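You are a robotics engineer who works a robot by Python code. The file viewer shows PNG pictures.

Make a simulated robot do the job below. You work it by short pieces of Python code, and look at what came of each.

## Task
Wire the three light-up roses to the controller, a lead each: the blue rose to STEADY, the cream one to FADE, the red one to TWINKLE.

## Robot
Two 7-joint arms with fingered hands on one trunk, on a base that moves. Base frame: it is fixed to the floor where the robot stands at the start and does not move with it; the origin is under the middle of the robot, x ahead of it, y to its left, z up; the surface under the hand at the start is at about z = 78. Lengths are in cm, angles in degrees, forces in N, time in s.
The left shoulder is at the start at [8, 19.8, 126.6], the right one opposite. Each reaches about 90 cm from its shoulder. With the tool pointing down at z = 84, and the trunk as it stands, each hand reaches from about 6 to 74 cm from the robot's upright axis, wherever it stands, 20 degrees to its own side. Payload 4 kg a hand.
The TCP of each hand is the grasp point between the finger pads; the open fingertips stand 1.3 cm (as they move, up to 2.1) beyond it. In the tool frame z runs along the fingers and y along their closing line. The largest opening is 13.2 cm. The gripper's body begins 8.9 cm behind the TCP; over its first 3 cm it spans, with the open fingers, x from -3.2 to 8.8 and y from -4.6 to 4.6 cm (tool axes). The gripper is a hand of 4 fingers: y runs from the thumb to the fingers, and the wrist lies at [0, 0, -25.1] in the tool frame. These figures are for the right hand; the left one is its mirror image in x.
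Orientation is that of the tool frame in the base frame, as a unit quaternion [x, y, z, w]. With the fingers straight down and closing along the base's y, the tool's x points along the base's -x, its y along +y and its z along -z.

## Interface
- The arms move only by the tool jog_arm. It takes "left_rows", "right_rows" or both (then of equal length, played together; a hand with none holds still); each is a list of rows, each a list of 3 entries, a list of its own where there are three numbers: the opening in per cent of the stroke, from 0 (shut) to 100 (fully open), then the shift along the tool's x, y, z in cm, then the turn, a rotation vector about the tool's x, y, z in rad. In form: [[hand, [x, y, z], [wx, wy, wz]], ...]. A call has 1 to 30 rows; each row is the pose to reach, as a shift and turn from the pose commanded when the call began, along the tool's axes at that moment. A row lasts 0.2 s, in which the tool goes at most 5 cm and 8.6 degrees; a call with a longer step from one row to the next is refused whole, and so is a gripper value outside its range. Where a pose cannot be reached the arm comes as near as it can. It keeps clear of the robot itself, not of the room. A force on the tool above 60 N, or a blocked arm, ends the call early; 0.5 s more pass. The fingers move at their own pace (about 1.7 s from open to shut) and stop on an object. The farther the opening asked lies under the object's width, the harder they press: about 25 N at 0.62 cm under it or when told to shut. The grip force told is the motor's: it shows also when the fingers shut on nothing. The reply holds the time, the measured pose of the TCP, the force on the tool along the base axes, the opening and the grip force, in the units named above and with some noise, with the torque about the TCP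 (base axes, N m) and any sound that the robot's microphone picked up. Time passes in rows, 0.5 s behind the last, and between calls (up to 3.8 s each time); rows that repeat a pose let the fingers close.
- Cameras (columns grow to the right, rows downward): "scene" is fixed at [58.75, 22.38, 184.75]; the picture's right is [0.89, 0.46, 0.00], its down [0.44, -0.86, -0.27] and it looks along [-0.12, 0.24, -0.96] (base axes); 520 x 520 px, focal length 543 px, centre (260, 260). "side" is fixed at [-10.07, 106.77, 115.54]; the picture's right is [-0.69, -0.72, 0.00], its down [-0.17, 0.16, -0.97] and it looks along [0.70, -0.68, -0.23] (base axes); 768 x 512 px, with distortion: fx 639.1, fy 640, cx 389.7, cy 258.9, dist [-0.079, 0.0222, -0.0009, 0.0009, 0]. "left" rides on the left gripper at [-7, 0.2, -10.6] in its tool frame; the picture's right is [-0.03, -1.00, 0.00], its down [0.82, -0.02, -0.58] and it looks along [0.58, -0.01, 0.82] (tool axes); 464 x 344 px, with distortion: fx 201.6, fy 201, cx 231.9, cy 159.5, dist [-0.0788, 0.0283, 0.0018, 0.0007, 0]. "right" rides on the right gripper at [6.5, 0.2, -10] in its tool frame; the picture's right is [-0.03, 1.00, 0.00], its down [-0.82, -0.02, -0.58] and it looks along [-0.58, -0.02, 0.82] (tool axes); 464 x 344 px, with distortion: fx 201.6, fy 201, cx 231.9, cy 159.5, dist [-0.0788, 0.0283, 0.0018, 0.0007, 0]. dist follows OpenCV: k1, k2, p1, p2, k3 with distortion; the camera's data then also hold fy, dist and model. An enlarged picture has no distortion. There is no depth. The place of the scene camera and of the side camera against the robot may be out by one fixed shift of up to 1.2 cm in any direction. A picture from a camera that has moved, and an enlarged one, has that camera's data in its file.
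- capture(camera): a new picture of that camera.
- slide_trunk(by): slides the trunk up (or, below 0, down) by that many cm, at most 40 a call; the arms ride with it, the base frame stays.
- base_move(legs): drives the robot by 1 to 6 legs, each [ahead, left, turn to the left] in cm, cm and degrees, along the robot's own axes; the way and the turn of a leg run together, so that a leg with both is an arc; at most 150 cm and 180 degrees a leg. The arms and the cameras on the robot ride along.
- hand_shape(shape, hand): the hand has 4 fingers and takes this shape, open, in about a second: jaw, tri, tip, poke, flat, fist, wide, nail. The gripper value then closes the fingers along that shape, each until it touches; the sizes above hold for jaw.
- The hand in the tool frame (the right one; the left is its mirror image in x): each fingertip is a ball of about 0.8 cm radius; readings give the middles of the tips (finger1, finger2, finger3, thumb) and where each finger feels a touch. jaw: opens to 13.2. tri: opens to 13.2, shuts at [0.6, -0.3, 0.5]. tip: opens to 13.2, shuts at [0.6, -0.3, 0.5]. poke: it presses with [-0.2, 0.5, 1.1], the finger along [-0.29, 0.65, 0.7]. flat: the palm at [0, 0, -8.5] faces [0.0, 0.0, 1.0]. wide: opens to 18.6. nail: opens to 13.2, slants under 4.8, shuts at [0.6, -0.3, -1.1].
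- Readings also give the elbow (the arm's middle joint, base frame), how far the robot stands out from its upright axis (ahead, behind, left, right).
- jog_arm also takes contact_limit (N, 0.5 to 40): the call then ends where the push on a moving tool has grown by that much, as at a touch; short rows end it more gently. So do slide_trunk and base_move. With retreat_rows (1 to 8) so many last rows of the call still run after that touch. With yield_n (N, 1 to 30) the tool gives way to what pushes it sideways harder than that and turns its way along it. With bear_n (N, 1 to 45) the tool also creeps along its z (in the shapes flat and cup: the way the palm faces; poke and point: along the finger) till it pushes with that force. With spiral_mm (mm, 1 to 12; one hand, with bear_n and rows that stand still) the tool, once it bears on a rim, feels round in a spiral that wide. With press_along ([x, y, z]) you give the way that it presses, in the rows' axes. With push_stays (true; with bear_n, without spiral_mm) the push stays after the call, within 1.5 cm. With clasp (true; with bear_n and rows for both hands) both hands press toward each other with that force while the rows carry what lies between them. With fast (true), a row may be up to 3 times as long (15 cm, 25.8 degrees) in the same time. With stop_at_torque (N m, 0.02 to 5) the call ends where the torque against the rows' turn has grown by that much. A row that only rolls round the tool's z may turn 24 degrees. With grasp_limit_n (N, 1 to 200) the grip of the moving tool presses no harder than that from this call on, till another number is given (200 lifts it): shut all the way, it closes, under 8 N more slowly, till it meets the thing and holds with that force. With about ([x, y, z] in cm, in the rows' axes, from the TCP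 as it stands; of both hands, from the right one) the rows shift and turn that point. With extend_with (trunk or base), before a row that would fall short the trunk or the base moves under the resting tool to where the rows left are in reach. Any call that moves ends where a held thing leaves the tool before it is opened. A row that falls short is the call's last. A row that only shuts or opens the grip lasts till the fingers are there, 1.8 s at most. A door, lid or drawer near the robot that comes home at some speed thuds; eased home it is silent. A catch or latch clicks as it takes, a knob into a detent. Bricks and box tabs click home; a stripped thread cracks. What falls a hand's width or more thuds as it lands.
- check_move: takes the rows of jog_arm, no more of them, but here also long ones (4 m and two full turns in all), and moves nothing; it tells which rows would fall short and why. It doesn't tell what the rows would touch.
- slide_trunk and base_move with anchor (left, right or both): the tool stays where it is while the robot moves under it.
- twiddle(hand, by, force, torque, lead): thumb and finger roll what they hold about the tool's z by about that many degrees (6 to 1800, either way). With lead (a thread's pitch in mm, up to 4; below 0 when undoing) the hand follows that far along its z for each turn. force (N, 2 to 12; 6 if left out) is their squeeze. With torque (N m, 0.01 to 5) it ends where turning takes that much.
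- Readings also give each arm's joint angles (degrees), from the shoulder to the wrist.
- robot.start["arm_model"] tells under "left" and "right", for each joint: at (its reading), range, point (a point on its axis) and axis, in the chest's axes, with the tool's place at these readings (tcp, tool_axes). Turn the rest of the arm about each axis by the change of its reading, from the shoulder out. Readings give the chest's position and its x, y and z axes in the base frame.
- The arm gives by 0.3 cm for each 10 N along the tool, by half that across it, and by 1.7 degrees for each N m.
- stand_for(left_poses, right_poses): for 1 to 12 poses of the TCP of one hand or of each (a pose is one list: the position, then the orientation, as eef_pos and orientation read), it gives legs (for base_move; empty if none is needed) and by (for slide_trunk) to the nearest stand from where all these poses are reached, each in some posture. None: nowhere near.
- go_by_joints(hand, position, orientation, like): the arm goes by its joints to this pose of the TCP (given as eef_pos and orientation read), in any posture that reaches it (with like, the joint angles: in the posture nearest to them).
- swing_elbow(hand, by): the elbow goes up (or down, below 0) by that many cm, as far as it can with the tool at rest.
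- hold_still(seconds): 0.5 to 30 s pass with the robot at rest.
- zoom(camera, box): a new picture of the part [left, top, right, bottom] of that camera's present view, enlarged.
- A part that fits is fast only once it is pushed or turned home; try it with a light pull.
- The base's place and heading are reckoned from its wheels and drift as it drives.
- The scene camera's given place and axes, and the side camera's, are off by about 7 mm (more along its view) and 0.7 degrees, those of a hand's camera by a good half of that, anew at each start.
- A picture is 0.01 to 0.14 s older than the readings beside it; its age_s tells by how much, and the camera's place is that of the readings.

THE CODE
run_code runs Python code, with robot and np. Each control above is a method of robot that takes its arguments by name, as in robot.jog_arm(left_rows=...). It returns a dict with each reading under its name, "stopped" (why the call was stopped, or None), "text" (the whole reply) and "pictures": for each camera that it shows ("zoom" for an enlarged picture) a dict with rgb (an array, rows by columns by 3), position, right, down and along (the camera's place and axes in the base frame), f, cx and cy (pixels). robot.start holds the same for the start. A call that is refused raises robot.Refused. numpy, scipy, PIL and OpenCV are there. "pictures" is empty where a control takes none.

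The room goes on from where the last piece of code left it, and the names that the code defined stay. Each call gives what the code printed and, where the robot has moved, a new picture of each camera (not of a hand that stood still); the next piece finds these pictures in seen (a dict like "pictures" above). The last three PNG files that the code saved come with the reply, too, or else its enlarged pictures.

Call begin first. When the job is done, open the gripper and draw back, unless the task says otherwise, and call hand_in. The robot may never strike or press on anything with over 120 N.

Request:
begin()

```text
The code runs in /workdir/runs/start0.
t: 0.0
left_eef_pos: [36.29, 55.27, 101.12]
left_orientation: [0.0, 1.0, 0.001, -0.001]
left_wrist_force: [0.5, 0.2, 0.0]
left_ft_torque: [0.03, 0.03, -0.01]
left_width: 13.22
left_gripper_force: 0.2
left_shape: jaw
left_fingertips: [[-1.83, 7.41, 0.46], [1.8, 7.35, 0.55], [1.77, -7.36, 0.48], [-1.74, -7.43, 0.51]]
left_joint angles: [51.6, 0.6, 95.7, 21.9, 105.8, 164.0, 144.1]
left_elbow: [18.23, 32.62, 115.41]
right_eef_pos: [61.04, 4.98, 101.17]
right_orientation: [-0.001, 1.0, 0.0, 0.0]
right_wrist_force: [0.0, -0.2, -0.4]
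right_ft_torque: [0.0, 0.01, -0.01]
right_width: 13.2
right_gripper_force: 0.0
right_shape: jaw
right_fingertips: [[1.84, 7.38, 0.54], [-1.77, 7.39, 0.47], [-1.84, -7.44, 0.52], [1.82, -7.41, 0.55]]
right_joint angles: [-24.9, 46.8, 32.2, 38.7, 107.4, 162.2, 42.3]
right_elbow: [34.68, -7.49, 115.09]
trunk travel left (down, up): [-67.5, 16.5]
robot x, y, heading: [0.02, 0.1, -0.1]
stands out: [67.1, 27.5, 63.6, 28.6]
chest position: [0.46, 0.2, 126.53]
chest axes: [[1.0, 0.0, -0.0026], [0.0, 1.0, -0.0018], [0.0026, 0.0018, 1.0]]
at 0 s; pictures: scene, right, left, side
```

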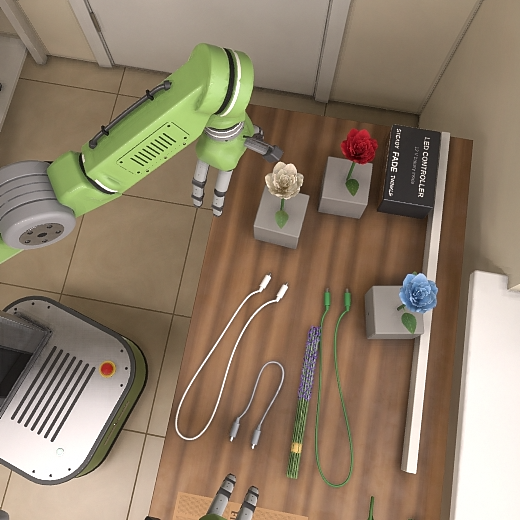

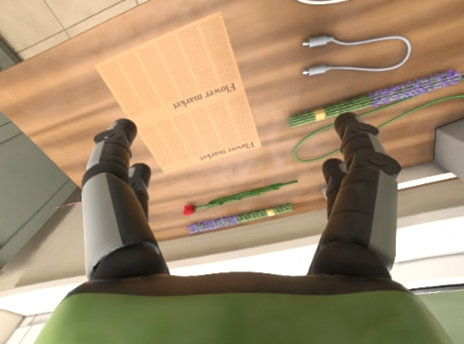

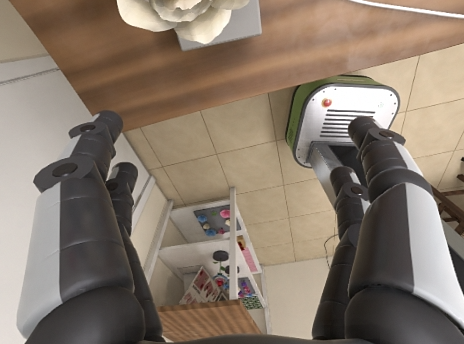

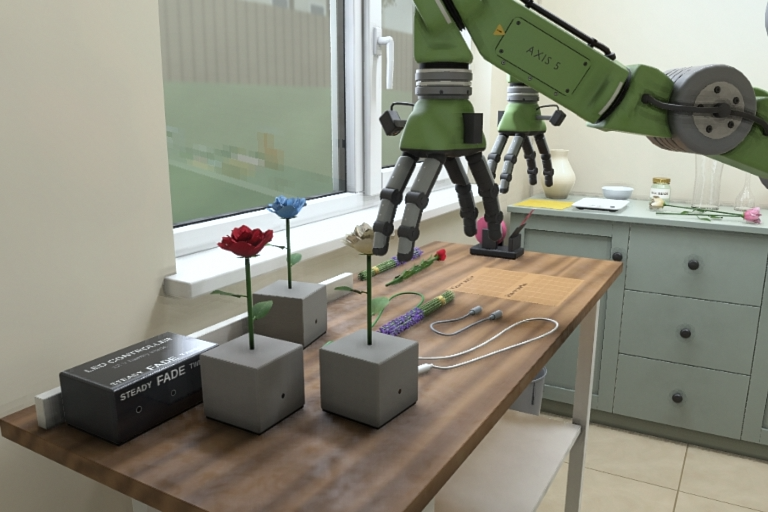

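```python
import numpy as np, cv2, json
from PIL import Image
print(robot.start.keys())
print(robot.start['arm_model'])
def z(cam,box,name):
    r=robot.zoom(camera=cam,box=box)
    p=r['pictures']['zoom']
    Image.fromarray(p['rgb']).save(name+'.png')
    print(name,p['rgb'].shape,{k:v for k,v in p.items() if k!='rgb'})
    return p
z1=z('scene',[240,110,460,330],'a')
z2=z('scene',[160,260,400,500],'b')
z3=z('side',[30,280,450,460],'c')
```

```text
dict_keys(['stopped', 'text', 't', 'left_eef_pos', 'left_orientation', 'left_wrist_force', 'left_ft_torque', 'left_width', 'left_gripper_force', 'left_shape', 'left_fingertips', 'left_joint angles', 'left_elbow', 'right_eef_pos', 'right_orientation', 'right_wrist_force', 'right_ft_torque', 'right_width', 'right_gripper_force', 'right_shape', 'right_fingertips', 'right_joint angles', 'right_elbow', 'trunk travel left (down, up)', 'robot x, y, heading', 'stands out', 'chest position', 'chest axes', 'pictures', 'arm_model'])
{'left': {'at': [51.62, 0.59, 95.74, 21.87, 105.79, 163.96, 144.14], 'range': [[-107.0, 107.0], [-66.0, 124.0], [-26.0, 95.0], [2.0, 147.0], [-164.0, 164.0], [-164.0, 164.0], [-172.0, 172.0]], 'point': [[7.65, 19.51, 10.07], [7.67, 19.53, 0.07], [7.82, 19.69, -16.72], [17.93, 32.46, -11.24], [24.32, 40.54, -9.77], [35.65, 54.85, 0.09], [35.68, 54.87, -6.91]], 'axis': [[-0.0026, -0.0018, 1.0], [0.7839, -0.6209, 0.0009], [0.7839, -0.6209, 0.0009], [0.7839, -0.6209, 0.0009], [-0.546, -0.69, -0.4752], [-0.7042, -0.5088, 0.4952], [-0.0048, -0.0031, 1.0]], 'slides': [False, False, False, False, False, False, False], 'tcp': [35.77, 54.93, -25.05], 'tool_axes': [[-1.0, 0.0, -0.0048], [0.0, 1.0, 0.0031], [0.0048, 0.0031, -1.0]]}, 'right': {'at': [-24.93, 46.85, 32.23, 38.7, 107.38, 162.24, 42.31], 'range': [[-107.0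, 107.0], [-66.0, 124.0], [-26.0, 95.0], [2.0, 147.0], [-164.0, 164.0], [-164.0, 164.0], [-172.0, 172.0]], 'point': [[7.65, -19.99, 10.0], [7.67, -19.98, 0.0], [18.81, -14.79, -11.45], [34.38, -7.55, -11.04], [43.73, -3.2, -9.65], [60.36, 4.52, 0.08], [60.39, 4.54, -6.92]], 'axis': [[0.0026, 0.0018, -1.0], [0.4216, -0.9068, -0.0005], [0.4216, -0.9068, -0.0005], [0.4216, -0.9068, -0.0005], [0.8011, 0.3722, 0.4687], [0.6428, 0.5843, -0.4955], [0.0045, 0.0031, -1.0]], 'slides': [False, False, False, False, False, False, False], 'tcp': [60.47, 4.6, -25.06], 'tool_axes': [[-1.0, 0.0002, -0.0045], [0.0002, 1.0, 0.0031], [0.0045, 0.0031, -1.0]]}}
a (520, 520, 3) {'position': array([ 58.75,  22.38, 184.75]), 'right': array([0.8897, 0.4566, 0.    ]), 'down': array([ 0.44  , -0.8574, -0.2669]), 'along': array([-0.1219,  0.2375, -0.9637]), 'f': 1283.4, 'cx': 47.3, 'cy': 354.5, 'age_s': 0.039}
b (520, 520, 3) {'position': array([ 58.75,  22.38, 184.75]), 'right': array([0.8897, 0.4566, 0.    ]), 'down': array([ 0.44  , -0.8574, -0.2669]), 'along': array([-0.1219,  0.2375, -0.9637]), 'f': 1176.5, 'cx': 216.7, 'cy': 0.0, 'age_s': 0.039}
c (512, 768, 3) {'position': array([-10.07, 106.77, 115.54]), 'right': array([-0.6942, -0.7198,  0.    ]), 'down': array([-0.1655,  0.1596, -0.9732]), 'along': array([ 0.7005, -0.6756, -0.23  ]), 'f': 1134.2, 'cx': 660.1, 'cy': 52.8, 'age_s': 0.031}
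at 0 s; pictures: a.png, b.png, c.png
```

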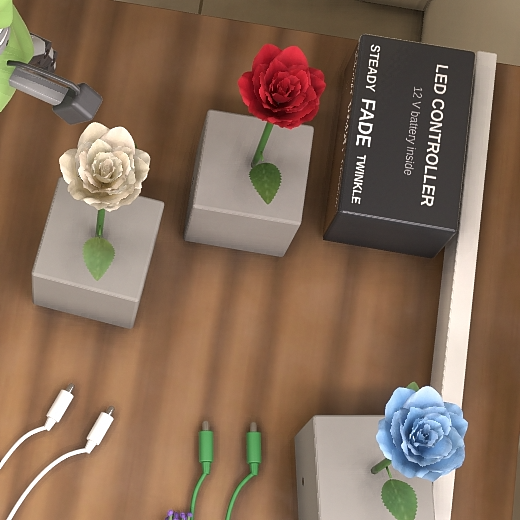

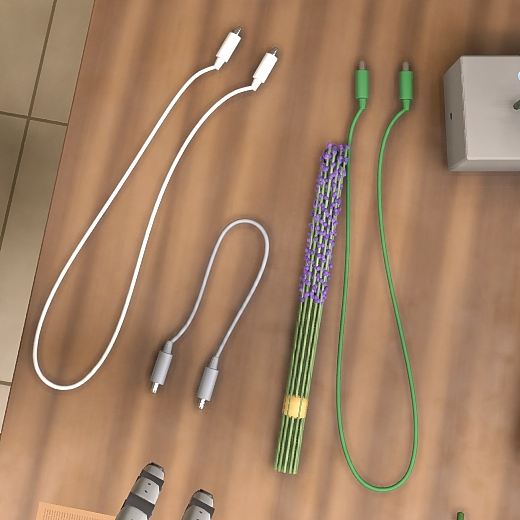

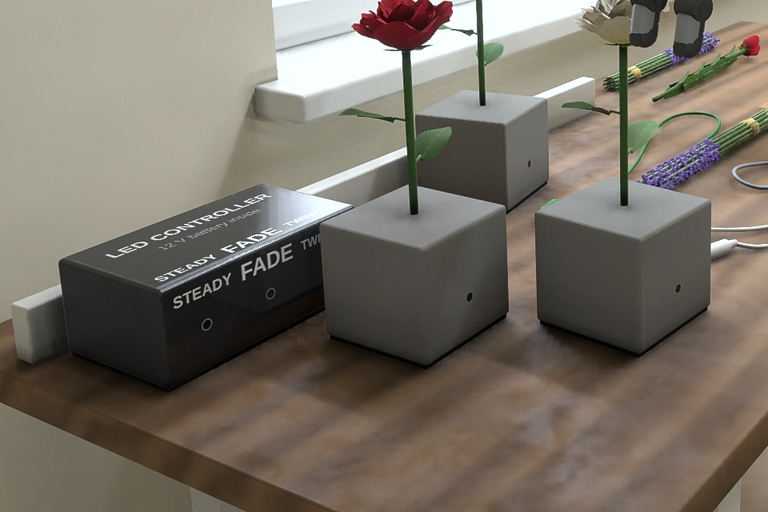

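```python
def ray(p,u,v):
    f=p['f']; fy=p.get('fy',f)
    x=(u-p['cx'])/f; y=(v-p['cy'])/fy
    if 'dist' in p and p['dist'] is not None:
        K=np.array([[f,0,p['cx']],[0,fy,p['cy']],[0,0,1.]])
        x,y=cv2.undistortPoints(np.array([[[u,v]]],float),K,np.array(p['dist'],float))[0,0]
    d=np.array(p['along'])+x*np.array(p['right'])+y*np.array(p['down'])
    return np.array(p['position'],float),d/np.linalg.norm(d)
def onz(p,u,v,zz):
    o,d=ray(p,u,v); return o+d*(zz-o[2])/d[2]
def tri(*obs):
    A=np.zeros((3,3));b=np.zeros(3);R=[]
    for p,u,v in obs:
        o,d=ray(p,u,v);M=np.eye(3)-np.outer(d,d);A+=M;b+=M@o;R.append((o,M))
    X=np.linalg.solve(A,b)
    return X,[round(float(np.linalg.norm(M@(X-o))),2) for o,M in R]
def proj(p,X):
    X=np.array(X,float)-np.array(p['position'])
    c=np.array([X@np.array(p['right']),X@np.array(p['down']),X@np.array(p['along'])])
    f=p['f']; fy=p.get('fy',f)
    if 'dist' in p and p['dist'] is not None:
        K=np.array([[f,0,p['cx']],[0,fy,p['cy']],[0,0,1.]])
        return cv2.projectPoints(c[None],np.zeros(3),np.zeros(3),K,np.array(p['dist'],float))[0][0,0]
    return np.array([p['cx']+f*c[0]/c[2],p['cy']+fy*c[1]/c[2]])
np.set_printoptions(precision=2,suppress=True)
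z4=z('scene',[240,255,370,330],'a')
z5=z('scene',[210,400,290,470],'b')
z6=z('side',[100,340,260,450],'c')
print({k:v for k,v in robot.start['pictures']['side'].items() if k!='rgb'})
```

```text
a (520, 520, 3) {'position': array([ 58.75,  22.38, 184.75]), 'right': array([0.89, 0.46, 0.  ]), 'down': array([ 0.44, -0.86, -0.27]), 'along': array([-0.12,  0.24, -0.96]), 'f': 2172.0, 'cx': 80.0, 'cy': 130.0, 'age_s': 0.039}
b (520, 520, 3) {'position': array([ 58.75,  22.38, 184.75]), 'right': array([0.89, 0.46, 0.  ]), 'down': array([ 0.44, -0.86, -0.27]), 'along': array([-0.12,  0.24, -0.96]), 'f': 3529.5, 'cx': 325.0, 'cy': -877.5, 'age_s': 0.039}
c (512, 768, 3) {'position': array([-10.07, 106.77, 115.54]), 'right': array([-0.69, -0.72,  0.  ]), 'down': array([-0.17,  0.16, -0.97]), 'along': array([ 0.7 , -0.68, -0.23]), 'f': 2864.8, 'cx': 1341.6, 'cy': -365.0, 'age_s': 0.031}
{'position': array([-10.07, 106.77, 115.54]), 'right': array([-0.69, -0.72,  0.  ]), 'down': array([-0.17,  0.16, -0.97]), 'along': array([ 0.7 , -0.68, -0.23]), 'f': 639.1, 'cx': 389.7, 'cy': 258.9, 'fy': 640.0, 'dist': array([-0.08,  0.02, -0.  ,  0.  ,  0.  ]), 'model': 'radial', 'age_s': 0.031}
at 0 s; pictures: a.png, b.png, c.png
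```

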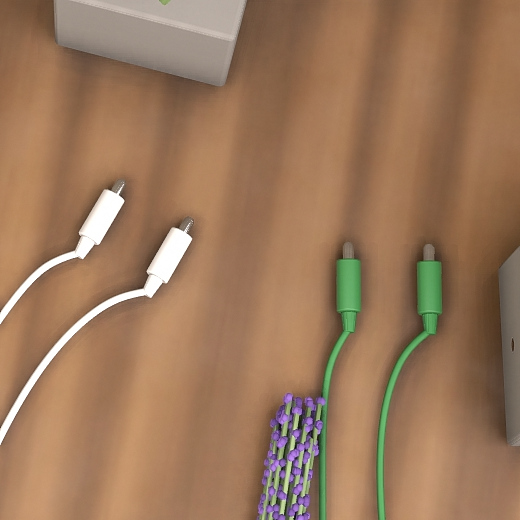

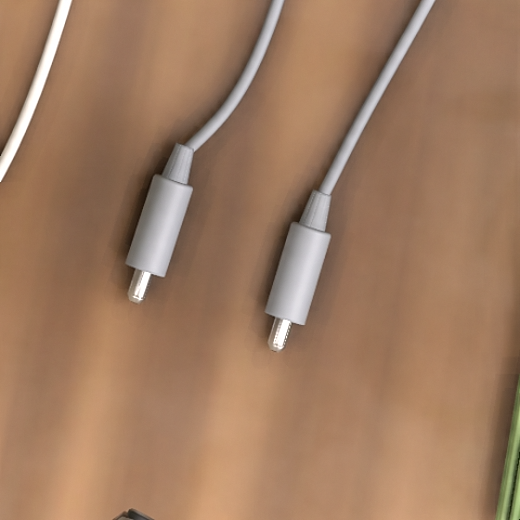

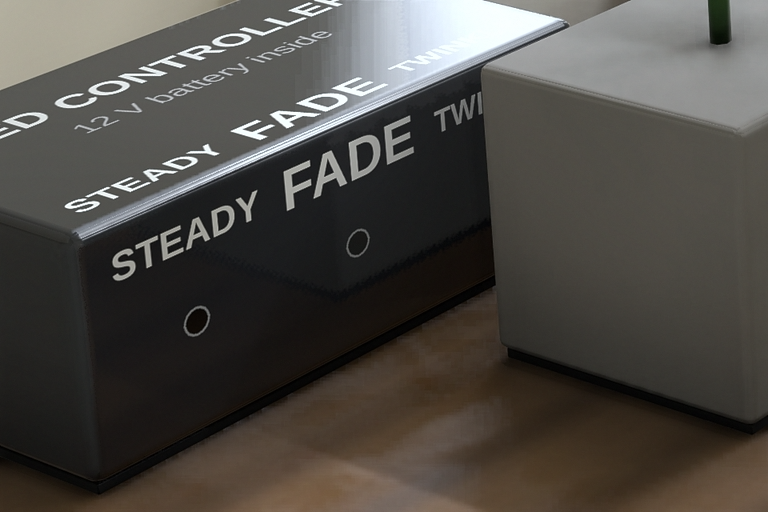

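```python
P={'ctl FL':((362,35),(162,288)),'ctl BL':((476,52),(60,260)),'ctl BR':((457,235),(262,184)),'ctl FR':((339,211),(355,206)),
'red FL':((207,110),(428,250)),'red BL':((314,125),(321,222)),'red BR':((299,230),(410,185)),'red FR':((188,214),(505,207)),
'cr FL':((57,181),(639,238)),'cr BL':((165,202),(535,211)),'cr BR':((139,301),(617,177)),'cr FR':((33,277),(711,199)),
'blue FL':((314,416),(506,122)),'red stem':((257,165),(414,213)),'cr stem':((99,237),(624,205)),'blue stem':((374,470),(482,104)),'red head':((283,88),(403,12))}
for k,(a,b) in P.items(): print(k,*tri((z1,*a),(z3,*b)))
print('bottoms')
for k,b in {'ctl FL':(168,391),'red FL':(428,366),'red BL':(327,338),'red FR':(508,316),'cr FL':(639,356),'cr FR':(709,309)}.items(): print(k,onz(z3,*b,78))
for k,(p,a,b) in {'w1':(z4,(121,181),(86,245)),'w2':(z4,(190,218),(152,283)),'g1':(z4,(348,241),(349,313)),'g2':(z4,(429,243),(430,314)),'gr1':(z5,(134,302),(172,180)),'gr2':(z5,(276,350),(311,228))}.items():
    A=onz(p,*a,78.6);B=onz(p,*b,78.6);print(k,A,B,np.linalg.norm(A-B))
S=robot.start['pictures']['scene']
for k,a in {'tab1':(246,104),'tab2':(472,141),'tab3':(148,515),'tab4':(456,440),'rail1':(445,133),'rail2':(409,472)}.items(): print(k,onz(S,*a,78))
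def plen(p,pts):
    X=np.array([onz(p,*a,78.2) for a in pts]);return np.linalg.norm(np.diff(X,axis=0),axis=1).sum()
print('white',plen(z2,[(217,67),(190,80),(160,120),(110,195),(60,275),(37,335),(36,370),(58,388),(90,375),(120,330),(145,240),(170,175),(200,125),(230,97),(256,87)]))
print('green',plen(z2,[(362,108),(350,140),(347,220),(342,320),(338,400),(345,455),(365,487),(390,489),(411,465),(416,420),(400,330),(383,240),(380,170),(388,125),(406,108)]))
print('grey',plen(z2,[(170,342),(190,320),(205,280),(220,235),(245,220),(265,235),(265,265),(245,305),(216,356)]))
z7=z('scene',[340,250,460,370],'a')
z8=z('side',[230,260,350,370],'b')
z9=z('scene',[0,0,520,520],'c')
```

```text
ctl FL [57.21 84.31 85.74] [0.17, 0.17]
ctl BL [66.54 87.34 85.57] [0.21, 0.21]
ctl BR [71.49 71.24 85.42] [0.14, 0.14]
ctl FR [61.95 68.63 85.56] [0.19, 0.19]
red FL [48.41 71.12 87.02] [0.29, 0.29]
red BL [56.96 73.88 87.22] [0.23, 0.23]
red BR [59.74 65.15 86.84] [0.07, 0.07]
red FR [51.24 62.52 86.72] [0.16, 0.16]
cr FL [40.35 60.01 86.96] [0.02, 0.02]
cr BL [48.9  62.16 87.06] [0.23, 0.23]
cr BR [50.56 53.42 86.98] [0.47, 0.47]
cr FR [42.25 51.57 86.94] [0.21, 0.21]
blue FL [66.99 51.27 87.24] [0.24, 0.24]
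red stem [54.22 68.47 87.16] [0.26, 0.26]
cr stem [45.46 57.   87.06] [0.21, 0.21]
blue stem [72.87 49.53 87.3 ] [0.17, 0.17]
red head [ 54.12  68.33 101.08] [0.06, 0.06]
bottoms
ctl FL [58.66 83.99 78.  ]
red FL [49.91 70.32 78.  ]
red BL [58.16 73.23 78.  ]
red FR [52.12 62.13 78.  ]
cr FL [41.18 59.32 78.  ]
cr FR [42.77 50.81 78.  ]
w1 [48.38 47.11 78.6 ] [48.31 43.37 78.6 ] 3.7407930598130057
w2 [52.32 46.98 78.6 ] [52.11 43.15 78.6 ] 3.8408688781428686
g1 [59.88 49.54 78.6 ] [61.48 46.25 78.6 ] 3.651397179232978
g2 [63.52 51.29 78.6 ] [65.07 48.04 78.6 ] 3.600181238436887
gr1 [56.43 14.95 78.6 ] [55.84 18.39 78.6 ] 3.499223341911991
gr2 [60.64 15.65 78.6 ] [60.01 19.05 78.6 ] 3.4614034439194703
tab1 [26.11 79.19 78.  ]
tab2 [73.97 93.57 78.  ]
tab3 [49.07 -3.04 78.  ]
tab4 [93.76 34.36 78.  ]
rail1 [68.03 92.69 78.  ]
rail2 [88.14 25.18 78.  ]
white 67.64970618031268
green 69.54234982354969
grey 26.550138680785253
a (520, 520, 3) {'position': array([ 58.75,  22.38, 184.75]), 'right': array([0.89, 0.46, 0.  ]), 'down': array([ 0.44, -0.86, -0.27]), 'along': array([-0.12,  0.24, -0.96]), 'f': 2353.0, 'cx': -346.7, 'cy': 43.3, 'age_s': 0.039}
b (512, 768, 3) {'position': array([-10.07, 106.77, 115.54]), 'right': array([-0.69, -0.72,  0.  ]), 'down': array([-0.17,  0.16, -0.97]), 'along': array([ 0.7 , -0.68, -0.23]), 'f': 2952.7, 'cx': 847.6, 'cy': -5.2, 'age_s': 0.031}
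c (520, 520, 3) {'position': array([ 58.75,  22.38, 184.75]), 'right': array([0.89, 0.46, 0.  ]), 'down': array([ 0.44, -0.86, -0.27]), 'along': array([-0.12,  0.24, -0.96]), 'f': 543.0, 'cx': 260.0, 'cy': 260.0, 'age_s': 0.039}
at 0 s; pictures: a.png, b.png, c.png
```

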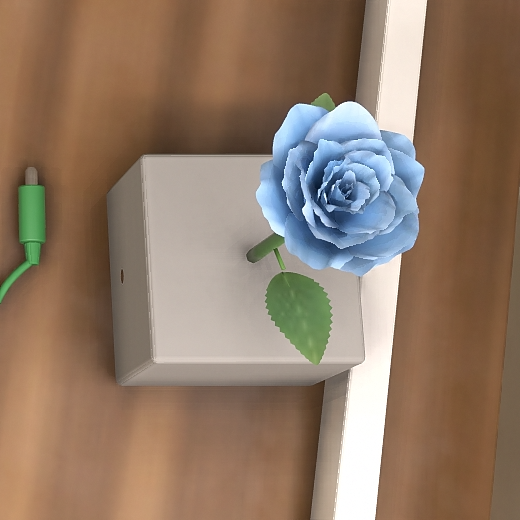

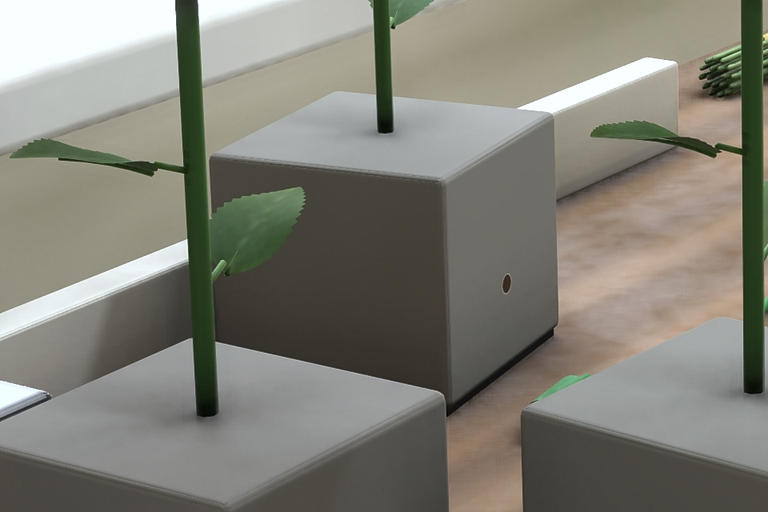

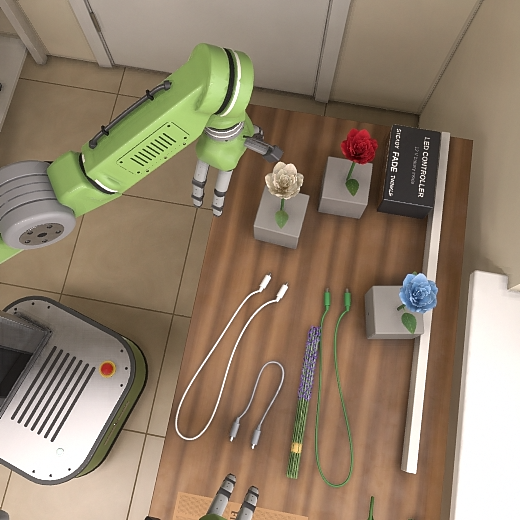

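```python
import time
th=np.radians(16.7); U=np.array([np.cos(th),np.sin(th),0]); V=np.array([-np.sin(th),np.cos(th),0]); Z=np.array([0,0,1.])
def T(X): X=np.array(X,float); return np.array([X@U,X@V,X[2]])
def B(u,v,zz): return u*U+v*V+zz*Z
for k,a in {'door1':(122,66),'door2':(315,96),'skirt':(40,55),'unit':(0,150),'unit2':(22,50)}.items(): print(k,T(onz(S,*a,0)))
for k,a in {'tab1':(246,104),'tab2':(472,141),'tab3':(148,515)}.items(): print(k,T(onz(S,*a,78)))
r=robot.hand_shape(shape='tip',hand='left'); print(r['text'])
za=z('side',[340,90,540,280],'a')
r=robot.jog_arm(left_rows=[[10,[0,0,0],[0,0,0]]]*2); print(r['text'])
zb=z('side',[340,90,540,280],'b')
```

```text
door1 [-14.1  122.62   0.  ]
door2 [ 62.33 123.2    0.  ]
skirt [-47.13 121.6    0.  ]
unit [-49.99  79.19  -0.  ]
unit2 [-54.79 122.51   0.  ]
tab1 [47.76 68.35 78.  ]
tab2 [97.74 68.37 78.  ]
tab3 [ 46.12 -17.01  78.  ]
t: 0.9
left_eef_pos: [36.31, 55.28, 101.1]
left_orientation: [0.0, 1.0, 0.0, -0.001]
left_wrist_force: [0.0, -0.3, -0.7]
left_ft_torque: [0.0, -0.02, -0.01]
left_width: 13.22
left_gripper_force: 0.0
left_shape: tip
left_fingertips: [[-1.83, 7.41, 0.46], [1.8, 7.35, 0.55], [1.77, -7.36, 0.48], [-1.74, -7.43, 0.51]]
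left_joint angles: [51.6, 0.7, 95.6, 21.7, 105.7, 164.0, 144.1]
left_elbow: [18.21, 32.45, 115.04]
right_eef_pos: [61.06, 4.97, 101.18]
right_orientation: [-0.001, 1.0, -0.001, -0.001]
right_wrist_force: [0.3, 0.4, 0.2]
right_ft_torque: [0.0, 0.0, -0.04]
right_width: 13.2
right_gripper_force: 0.0
right_shape: jaw
right_fingertips: [[1.84, 7.38, 0.54], [-1.77, 7.39, 0.47], [-1.84, -7.44, 0.52], [1.82, -7.41, 0.55]]
right_joint angles: [-24.9, 47.0, 32.1, 38.6, 107.4, 162.2, 42.3]
right_elbow: [34.8, -7.37, 115.46]
trunk travel left (down, up): [-67.5, 16.5]
robot x, y, heading: [0.02, 0.1, -0.1]
stands out: [67.2, 27.5, 63.6, 28.6]
chest position: [0.46, 0.2, 126.53]
chest axes: [[1.0, 0.0, -0.0026], [0.0, 1.0, -0.0018], [0.0026, 0.0018, 1.0]]
a (512, 768, 3) {'position': array([-10.07, 106.77, 115.54]), 'right': array([-0.69, -0.72,  0.  ]), 'down': array([-0.17,  0.16, -0.97]), 'along': array([ 0.7 , -0.68, -0.23]), 'f': 1710.7, 'cx': 248.0, 'cy': 455.2, 'age_s': 0.03}
t: 4.1
left_eef_pos: [36.31, 55.28, 101.1]
left_orientation: [0.0, 1.0, 0.0, -0.001]
left_wrist_force: [0.8, 0.3, -0.2]
left_mean force: [0.14, -0.29, 0.04]
left_ft_torque: [0.0, 0.02, -0.03]
left_width: 1.35
left_gripper_force: 0.1
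left_shape: tip
left_fingertips: [[-1.78, 1.35, 0.39], [1.73, 1.59, 0.47], [1.81, -1.54, 0.55], [-1.82, -1.4, 0.49]]
left_joint angles: [51.6, 0.7, 95.6, 21.7, 105.7, 164.0, 144.1]
left_elbow: [18.21, 32.45, 115.04]
right_eef_pos: [61.05, 4.98, 101.18]
right_orientation: [-0.001, 1.0, -0.001, -0.001]
right_wrist_force: [-0.1, 0.0, -0.8]
right_mean force: [-0.31, 0.0, 0.11]
right_ft_torque: [0.0, 0.0, -0.04]
right_width: 13.2
right_gripper_force: 0.0
right_shape: jaw
right_fingertips: [[1.84, 7.38, 0.54], [-1.77, 7.39, 0.47], [-1.84, -7.44, 0.52], [1.82, -7.41, 0.55]]
right_joint angles: [-24.9, 47.0, 32.1, 38.6, 107.3, 162.2, 42.3]
right_elbow: [34.8, -7.37, 115.46]
left joints allow a turn about the tool's z of: [310.0, -20.0]
trunk travel left (down, up): [-67.5, 16.5]
robot x, y, heading: [0.02, 0.1, -0.1]
stands out: [67.2, 27.5, 61.3, 28.6]
chest position: [0.46, 0.2, 126.53]
chest axes: [[1.0, 0.0, -0.0026], [0.0, 1.0, -0.0018], [0.0026, 0.0018, 1.0]]
b (512, 768, 3) {'position': array([-10.07, 106.77, 115.54]), 'right': array([-0.69, -0.72,  0.  ]), 'down': array([-0.17,  0.16, -0.97]), 'along': array([ 0.7 , -0.68, -0.23]), 'f': 1710.7, 'cx': 248.0, 'cy': 455.2, 'age_s': 0.024}
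at 4 s; pictures: scene, left, side, a.png, b.png
```

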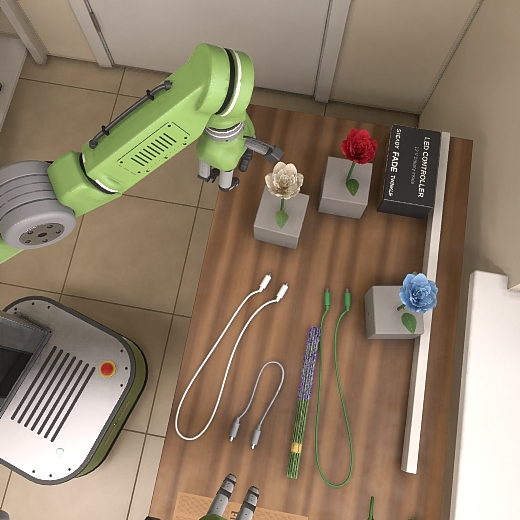

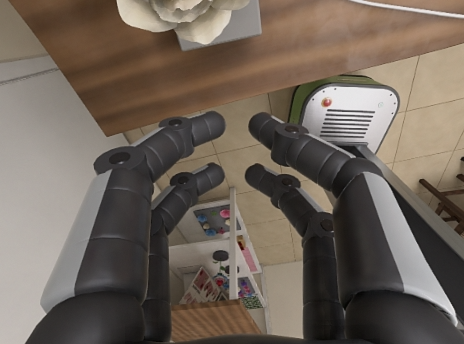

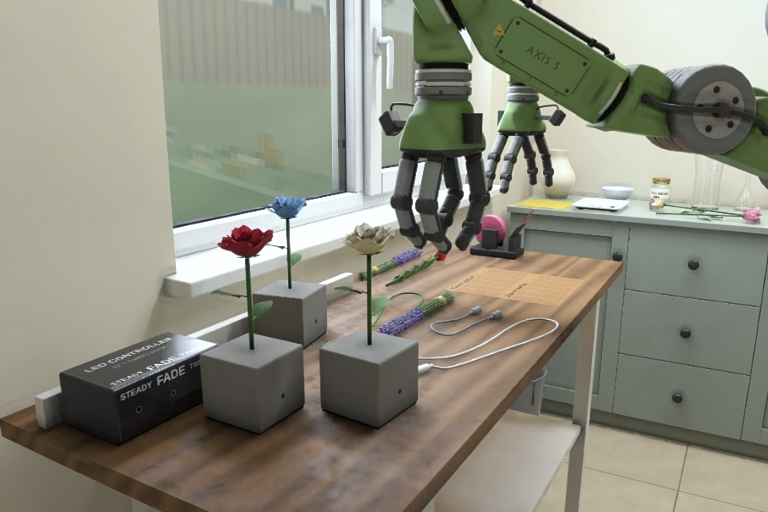

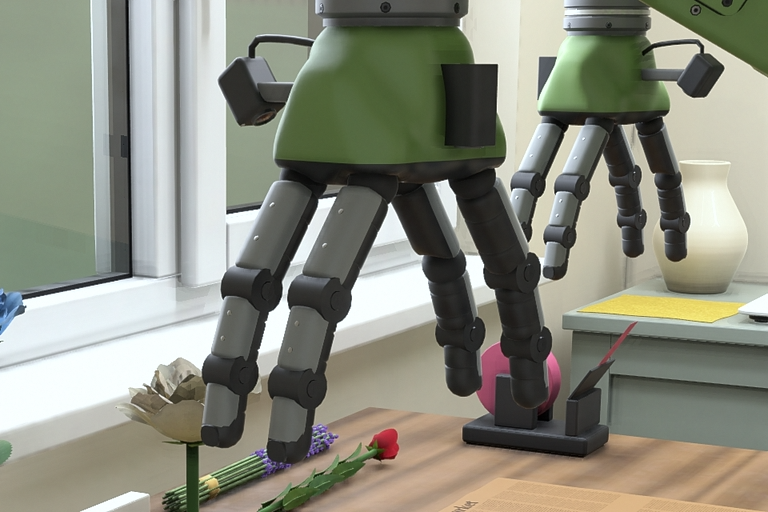

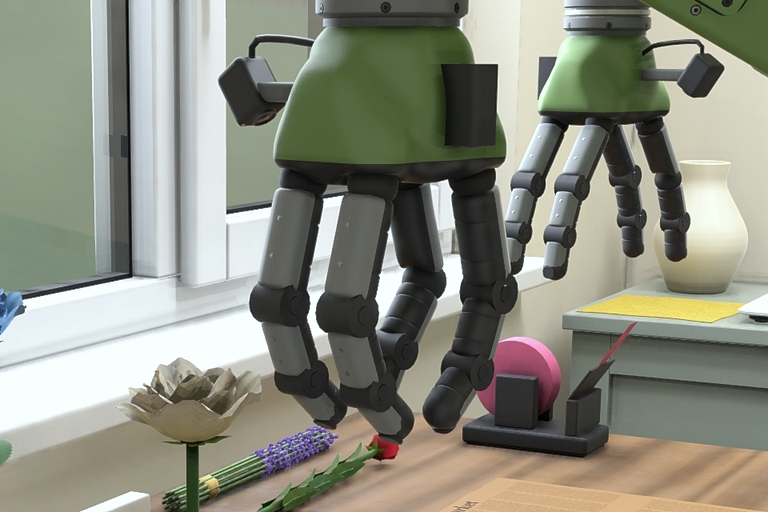

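```python
from scipy.spatial.transform import Rotation as Rot
last=dict(r)
grip={'left':10,'right':100}
def upd(r):
    global last
    for k,v in r.items():
        if k!='pictures': last[k]=v
    return r
def pose(h): return np.array(last[h+'_eef_pos'],float),Rot.from_quat(last[h+'_orientation'])
RT=np.array([U,V,Z]).T   # table axes in base frame
def ori(h,yaw=0,pitch=0,roll=0):
    # hand straight down, camera behind; forward direction at yaw (table frame); pitch>0 leans wrist back; roll>0 leans wrist to the left
    R0=np.array([[-1,0,0],[0,1,0],[0,0,-1.]]) if h=='right' else np.array([[1,0,0],[0,-1,0],[0,0,-1.]])
    M=Rot.from_euler('z',yaw,degrees=True)*Rot.from_euler('x',-roll,degrees=True)*Rot.from_euler('y',-pitch,degrees=True)
    return Rot.from_matrix(RT@M.as_matrix()@R0)
def mkrows(h,wps,g=None,step=3.0,astep=7.0):
    p0,R0=pose(h); rows=[]; pc,Rc=p0,R0
    g=grip[h] if g is None else g
    for p,R in wps:
        p=np.array(p,float); R=Rc if R is None else R
        rv=(Rc.inv()*R).as_rotvec()
        n=max(1,int(np.ceil(max(np.linalg.norm(p-pc)/step,np.degrees(np.linalg.norm(rv))/astep))))
        for i in range(1,n+1):
            pi=pc+(p-pc)*i/n; Ri=Rc*Rot.from_rotvec(rv*i/n)
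            rows.append([float(g),[float(a) for a in R0.inv().apply(pi-p0)],[float(a) for a in (R0.inv()*Ri).as_rotvec()]])
        pc,Rc=p,R
    return rows
def rep(h,r=None):
    p,R=pose(h); M=RT.T@R.as_matrix()
    print(h,'T',T(p),'z',M[:,2],'x',M[:,0],'F',T(last.get(h+'_wrist_force')),'w',last[h+'_width'],'g',last[h+'_gripper_force'],'J',last[h+'_joint angles'],'stop',last.get('stopped'))
    if r is not None:
        for l in r['text'].split('\n'):
            if not any(l.startswith(s) for s in ('t:','left_','right_','trunk travel','robot x','stands out','chest','left joints','right joints')): print('  >',l)
            elif l.startswith(h+'_') and ('touch' in l or 'mean' in l): print('  >',l)
def mv(h,p,R=None,g=None,step=3.0,astep=7.0,hold=0,quiet=False,**kw):
    if g is not None: grip[h]=g
    while True:
        rows=mkrows(h,[(p,R)],None,step,astep)
        more=len(rows)+hold>30
        rows=rows[:min(30,len(rows)-1)] if more else rows+[rows[-1]]*hold
        r=upd(robot.jog_arm(**{h+'_rows':rows},**kw))
        if not more or r['stopped']: break
    if not quiet or r['stopped']: rep(h,r)
    return r
def chk(h,wps):
    rows=mkrows(h,wps,None,1000,170)
    r=robot.check_move(**{h+'_rows':rows}); print(r['text'])
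def save(p,name): Image.fromarray(p['rgb']).save(name+'.png')
def cap(cam): return robot.capture(camera=cam)['pictures'][cam]
def zm(cam,box,name=None):
    p=robot.zoom(camera=cam,box=[int(round(b)) for b in box])['pictures']['zoom']
    if name: save(p,name)
    return p
r=upd(robot.slide_trunk(by=12)); rep('left');rep('right',r)
print(last['chest position'])
def P7(p,R): return [float(a) for a in p]+[float(a) for a in R.as_quat()]
rp=[P7(B(75,61,82),ori('right')),P7(B(59,3,79),ori('right',-96)),P7(B(76,27,79),ori('right',99)),P7(B(51,42,82),ori('right'))]
lp=[P7(B(71,51,84.5),ori('left',-90,60)),P7(B(54,62,84.5),ori('left',-90,60))]
print(robot.stand_for(right_poses=rp,left_poses=lp)['text'])
```

```text
left T [ 50.75  42.57 113.14] z [-0.  0. -1.] x [-0.96  0.29  0.  ] F [-0.23  0.28  0.  ] w 1.34 g 0.0 J [51.6, 0.9, 96.7, 20.4, 106.5, 163.2, 144.9] stop None
right T [ 60.03 -12.68 113.13] z [-0. -0. -1.] x [-0.96  0.29  0.  ] F [0.42 0.71 0.8 ] w 13.2 g 0.1 J [-25.0, 46.7, 33.6, 37.3, 107.8, 161.7, 42.8] stop None
[0.51, 0.32, 138.26]
legs: [[0.0, 67.5, 0.0], [0.0, 0.0, 15.0]]
by: -20.0
at 6 s; pictures: scene, right, left, side
```

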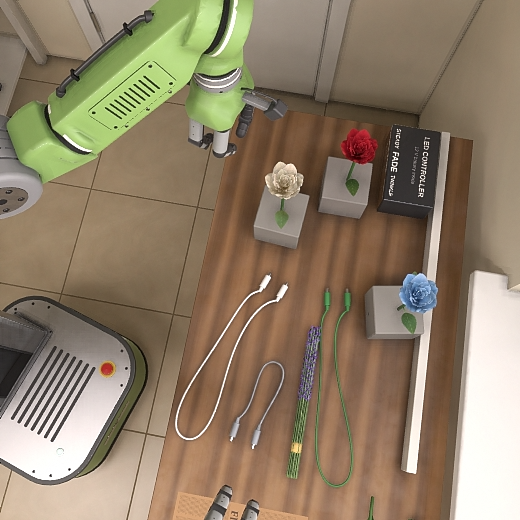

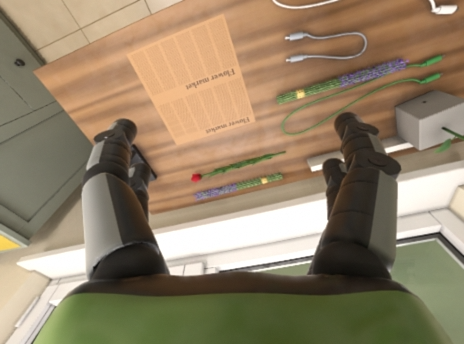

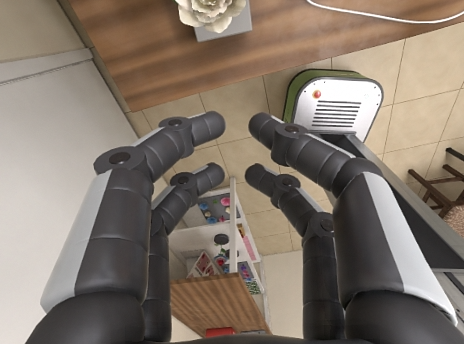

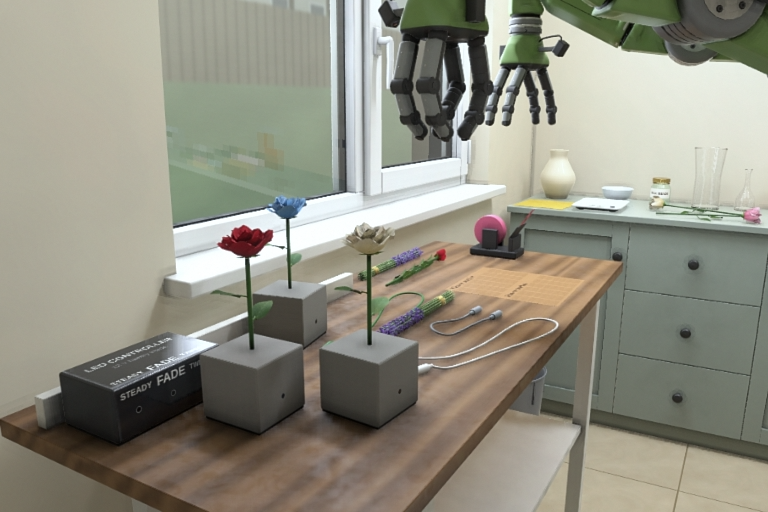

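```python
from scipy.optimize import least_squares
AM=robot.start['arm_model']
def fk(h,q,pts=False):
    m=AM[h]; R=np.eye(3); t=np.zeros(3); P=[]
    for i in range(7):
        a=np.array(m['axis'][i]);a=a/np.linalg.norm(a); p=np.array(m['point'][i])
        P.append(R@p+t)
        Ri=Rot.from_rotvec(a*np.radians(q[i]-m['at'][i])).as_matrix()
        t=R@(p-Ri@p)+t; R=R@Ri
    X=R@np.array(m['tcp'])+t; M=R@np.array(m['tool_axes']).T
    return (X,M,P) if pts else (X,M)
def ik(h,p,R,chest,head,q0=None,tries=6,seed=0):
    C=Rot.from_euler('z',head,degrees=True).as_matrix()
    pc=C.T@(np.array(p)-np.array(chest)); Mc=C.T@R.as_matrix()
    lo,hi=np.array(AM[h]['range']).T
    rng=np.random.default_rng(seed); best=None
    for k in range(tries):
        s=np.clip(q0 if (k==0 and q0 is not None) else rng.uniform(lo,hi),lo+1,hi-1)
        def f(q):
            X,M=fk(h,q); return np.r_[X-pc,20*Rot.from_matrix(Mc.T@M).as_rotvec(),0.0005*(q-s)]
        o=least_squares(f,s,bounds=(lo,hi),max_nfev=60)
        e=np.linalg.norm(o.fun[:6])
        if best is None or e<best[0]: best=(e,o.x)
        if e<0.05: break
    return best
print(fk('right',last['right_joint angles'])[0]+np.array(last['chest position']),last['right_eef_pos'])
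tg={'steady':('right',B(75.5,61,82),ori('right')),'grey':('right',B(59,3,79),ori('right',-96)),'g2':('right',B(76,27,79),ori('right',99)),'w1':('right',B(58,27,79),ori('right',72)),'cream':('right',B(50,42,82),ori('right')),'creamup':('right',B(50,42,95),ori('right')),'blue':('right',B(76,25,82),ori('right',10)),
'red':('left',B(71,51,84.5),ori('left',-90,60)),'park':('left',B(54,62,84.5),ori('left',-90,60))}
for bu,bv,cz in [(13,45,126),(13,45,120),(14,55,124),(15,52,120)]:
    print(bu,bv,cz)
    for k,(h,p,R) in tg.items():
        e,q=ik(h,p,R,B(bu,bv,cz),16.7,np.array(last[h+'_joint angles']),tries=3)
        print('  ',k,round(e,2),q.round(0))
```

```text
[ 60.94   4.94 113.44] [61.14, 5.1, 113.13]
13 45 126
   steady 2.28 [-33.  73. -12.  19. 154.  90.  97.]
   grey 0.0 [ 30.  10.  21.  80. 123. 143.  99.]
   g2 0.0 [ -2.  31.  24.  39. 141. 116. -46.]
   w1 0.0 [ -3. -16.  47.  78. 125. 141. -34.]
   cream 0.0 [-30. -18.  43.  93. 108. 161.  48.]
   creamup 1.48 [-30. -41.  95.  67. 106. 164.  46.]
   blue 0.0 [  0.  33.  21.  48. 135. 126.  35.]
   red 7.35 [  7.  42. -12.  73. 164. 153. -61.]
   park 0.0 [ 30. -17.  52.  59. 164. 164. -86.]
13 45 120
   steady 1.34 [-33.  78. -12.  19. 150.  99.  93.]
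   grey 0.0 [ 30.   6.  34.  77. 106. 164.  82.]
   g2 0.0 [ -2.  29.  35.  38. 134. 128. -53.]
   w1 0.0 [ -3. -23.  68.  68. 118. 150. -41.]
   cream 0.0 [-30. -32.  75.  75. 106. 164.  46.]
   creamup 4.94 [-30. -45.  95.  79. 106. 164.  46.]
   blue 0.0 [  0.  32.  28.  49. 126. 140.  26.]
   red 5.53 [  8.  43. -12.  78. 164. 160. -60.]
   park 0.0 [ 30. -28.  82.  41. 164. 164. -86.]
14 55 124
   steady 0.0 [-26.  50.   9.  37. 140. 118.  76.]
   grey 0.0 [ 41.  19.  21.  69. 126. 140.  91.]
   g2 0.0 [  8.  28.  30.  39. 138. 121. -59.]
   w1 0.0 [ 13. -20.  56.  74. 124. 143. -51.]
   cream 0.0 [-14. -34.  57.  95. 106. 164.  29.]
   creamup 2.88 [-14. -57.  95.  87. 106. 164.  29.]
   blue 0.0 [ 11.  32.  24.  48. 132. 131.  22.]
   red 9.02 [ -7.  40. -12.  85. 164. 146. -39.]
   park 3.19 [ 13.  -1.   7. 107. 164. 164. -62.]
15 52 120
   steady 0.0 [-29.  51.  11.  39. 135. 126.  74.]
   grey 0.0 [ 39.  14.  26.  77. 108. 162.  75.]
   g2 0.0 [  5.  22.  42.  40. 133. 131. -62.]
   w1 0.0 [  8. -28.  71.  70. 119. 149. -51.]
   cream 0.0 [-20. -45.  78.  85. 106. 164.  36.]
   creamup 5.03 [-20. -61.  95.  96. 106. 164.  36.]
   blue 0.0 [  8.  27.  33.  50. 123. 143.  16.]
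   red 6.95 [ -2.  40. -12.  88. 164. 156. -47.]
   park 2.21 [ 20. -32.  68.  68. 164. 164. -73.]
at 6 s; pictures: none, as the robot has not moved
```

```python
def iks(h,p,R,chest,head,n=12,seed=1):
    out=[]
    for s in range(n):
        e,q=ik(h,p,R,chest,head,None,tries=1,seed=seed*100+s)
        if e<0.1:
            key=(np.sign(q[5]),round(q[4]/60),round(q[6]/90))
            if key not in [o[0] for o in out]: out.append((key,q))
    return [o[1] for o in out]
tg['redR']=('right',B(71,49,84.5),ori('right',90,60))
tg['redLup']=('left',B(71,51,84.5),ori('left',-90,60)*Rot.from_euler('z',180,degrees=True))
tg['parkLup']=('left',B(54,62,84.5),ori('left',-90,60)*Rot.from_euler('z',180,degrees=True))
for bu,bv,cz in [(14,52,124)]:
    for k,(h,p,R) in tg.items():
        print(k)
        for q in iks(h,p,R,B(bu,bv,cz),16.7): print('   ',q.round(0))
```

```text
steady
    [-28.  59.  19.   2. 151.  97.  89.]
    [ -28.   55.   16.   15.   33. -105.  -29.]
    [-28.  59.  -3.  36. 143. 113.  81.]
grey
    [ 38.  -2.  80.  12. 144. 111. 112.]
    [  38.   -1.   66.   32.   41. -121.   10.]
g2
    [  5.  26.  57.   2. 148. 102. -46.]
    [   5.   43.   -7.   69.   48. -131. -146.]
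w1
    [  8. -37.  95.  38. 140. 118. -30.]
    [   8.   -5.   26.   97.   74. -164.  -96.]
    [  8. -21.  56.  75. 123. 144. -47.]
cream
    [-19. -54.  91.  67. 132. 132.  61.]
    [ -19.  -39.   68.   85.   63. -151.   -8.]
    [-19. -32.  56.  93. 106. 164.  35.]
creamup
blue
    [  7.  26.  60.   2. 146. 107.  38.]
    [   7.   25.   42.   32.   43. -123.  -65.]
red
    [   1.   16.   27.   52. -158.  115.  -34.]
    [   1.   31.   -7.   76.  100. -118. -133.]
    [   1.   13.   36.   44.   97. -113. -141.]
park
    [  21.    2.   -1.  108.  135. -159. -103.]
redR
    [   6.   16.   28.   51. -161.  120.  -40.]
    [   6.   31.   -7.   75.  104. -123. -132.]
    [   6.   13.   38.   41.  100. -118. -142.]
redLup
    [   1.   13.   36.   44. -157.  113.  144.]
    [   1.   11.   43.   37.   96. -111.   36.]
    [   1.   28.   -3.   73.  100. -118.   47.]
parkLup
    [  21.  -33.   69.   57.  115. -142.   48.]
at 6 s; pictures: none, as the robot has not moved
```

```python
p,R=pose('left')
R2=Rot.from_euler('z',-25,degrees=True)*R
mv('left',[50,38,113],R2)
r=upd(robot.base_move(legs=[[0,0,16.8],[0,52,0],[14,0,0]]))
rep('left');rep('right',r);print(last['robot x, y, heading'],T(last['chest position']))
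```

```text
left T [ 51.49  40.89 112.84] z [-0. -0. -1.] x [-0.95  0.32  0.  ] F [-0.27 -0.55 -0.1 ] w 1.34 g 0.0 J [49.4, 0.0, 96.8, 21.1, 106.3, 163.4, 144.9] stop None
  > left hand out of reach, approached as far as the arm can: row 1 (row 1: joint 3, 6 at its end (1 is at the shoulder); short by 1.0 cm and 1.0 degrees)
left T [ 52.77 106.48 112.79] z [ 0.  0. -1.] x [-1.    0.05  0.  ] F [-0.53 -0.36  0.1 ] w 1.34 g 0.0 J [49.5, -0.4, 97.0, 21.5, 106.5, 163.3, 144.9] stop None
right T [ 75.39  57.18 113.15] z [-0. -0. -1.] x [-1.    0.01  0.  ] F [-0.09 -0.29  0.  ] w 13.2 g 0.1 J [-24.9, 46.7, 33.7, 37.2, 107.8, 161.8, 42.7] stop None
[-1.42, 55.1, 16.0] [ 14.7   53.23 138.31]
at 13 s; pictures: scene, right, left, side
```

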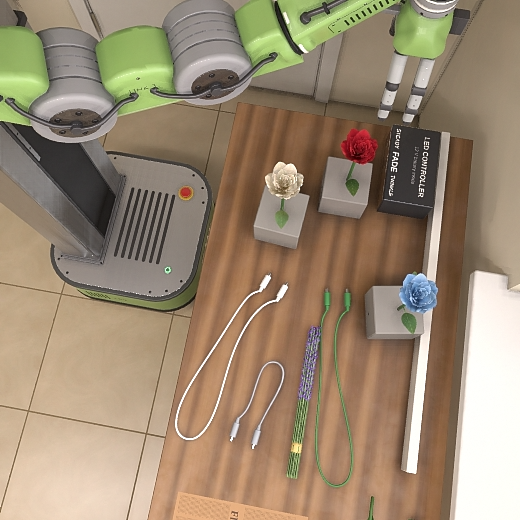

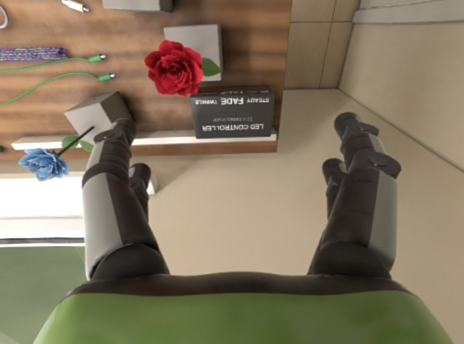

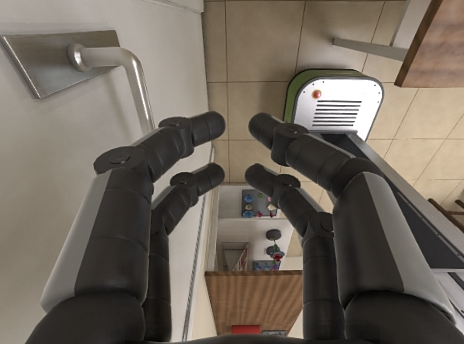

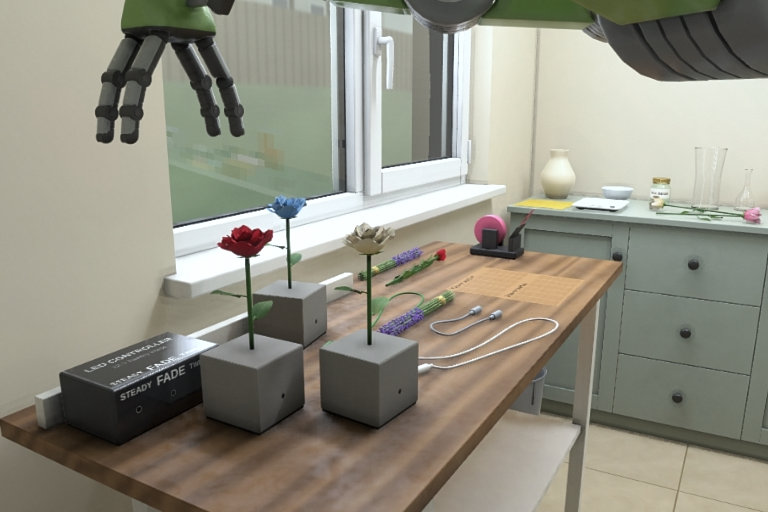

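```python
def hi(cam,box,nx=2,ny=2):
    l,t,r_,b=box; tiles=[]
    w=(r_-l)/nx; h_=(b-t)/ny
    for i in range(nx):
        for j in range(ny):
            m=0.06
            tiles.append(zm(cam,[max(0,l+w*(i-m)),max(0,t+h_*(j-m)),min(IMS[cam][0],l+w*(i+1+m)),min(IMS[cam][1],t+h_*(j+1+m))]))
    f=np.mean([p['f'] for p in tiles]); ext=[]
    for p in tiles:
        H,W=p['rgb'].shape[:2]
        ext.append([(-p['cx'])/p['f'],(-p['cy'])/p['f'],(W-p['cx'])/p['f'],(H-p['cy'])/p['f']])
    ext=np.array(ext); x0,y0=ext[:,0].min(),ext[:,1].min(); x1,y1=ext[:,2].max(),ext[:,3].max()
    W=int((x1-x0)*f);H=int((y1-y0)*f); cx=-x0*f; cy=-y0*f
    acc=np.zeros((H,W,3));wt=np.zeros((H,W))
    for p in tiles:
        s=f/p['f']; A=np.array([[s,0,cx-s*p['cx']],[0,s,cy-s*p['cy']]])
        h0,w0=p['rgb'].shape[:2]
        ww=np.minimum.outer(np.minimum(np.arange(h0),np.arange(h0)[::-1]),np.minimum(np.arange(w0),np.arange(w0)[::-1])).astype(np.float32)
        ww=np.clip(ww-1,0,15)
        wi=cv2.warpAffine(ww,A,(W,H)); acc+=cv2.warpAffine(p['rgb'],A,(W,H),flags=cv2.INTER_CUBIC,borderMode=cv2.BORDER_REPLICATE)*wi[...,None]; wt+=wi
    out={k:np.mean([p[k] for p in tiles],axis=0) for k in ('position','right','down','along')}
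    out.update(rgb=(acc/np.maximum(wt,1e-6)[...,None]).clip(0,255).astype(np.uint8),f=f,cx=cx,cy=cy,cam=cam)
    if cam in('left','right'): out['pose']=pose(cam)
    return out
IMS={'left':(464,344),'right':(464,344),'scene':(520,520),'side':(768,512)}
t0=time.time()
mv('right',B(66,52,110),ori('right',0,0))
p=hi('right',[0,0,464,260],3,2); save(p,'a'); print(p['rgb'].shape,{k:v for k,v in p.items() if k!='rgb'},time.time()-t0)
SV=[p]
```

```text
right T [ 65.65  51.77 110.2 ] z [ 0. -0. -1.] x [-1.  0. -0.] F [-0.8  -0.59 -0.1 ] w 13.2 g 0.1 J [-23.8, 4.0, 75.1, 38.0, 109.3, 160.0, 42.7] stop None
(657, 1201, 3) {'position': array([ 41.42,  66.78, 120.19]), 'right': array([-0.26,  0.97,  0.  ]), 'down': array([0.79, 0.21, 0.58]), 'along': array([ 0.56,  0.15, -0.82]), 'f': np.float64(466.1333333333334), 'cx': np.float64(601.7469483568077), 'cy': np.float64(394.12417885145163), 'cam': 'right', 'pose': (array([ 48.  ,  68.45, 110.2 ]), Rotation.from_matrix(array([[-0.96, -0.28,  0.  ],
                            [-0.28,  0.96, -0.  ],
                            [-0.  , -0.  , -1.  ]])))} 12.155251264572144
at 15 s; pictures: scene, right, side, a.png
```

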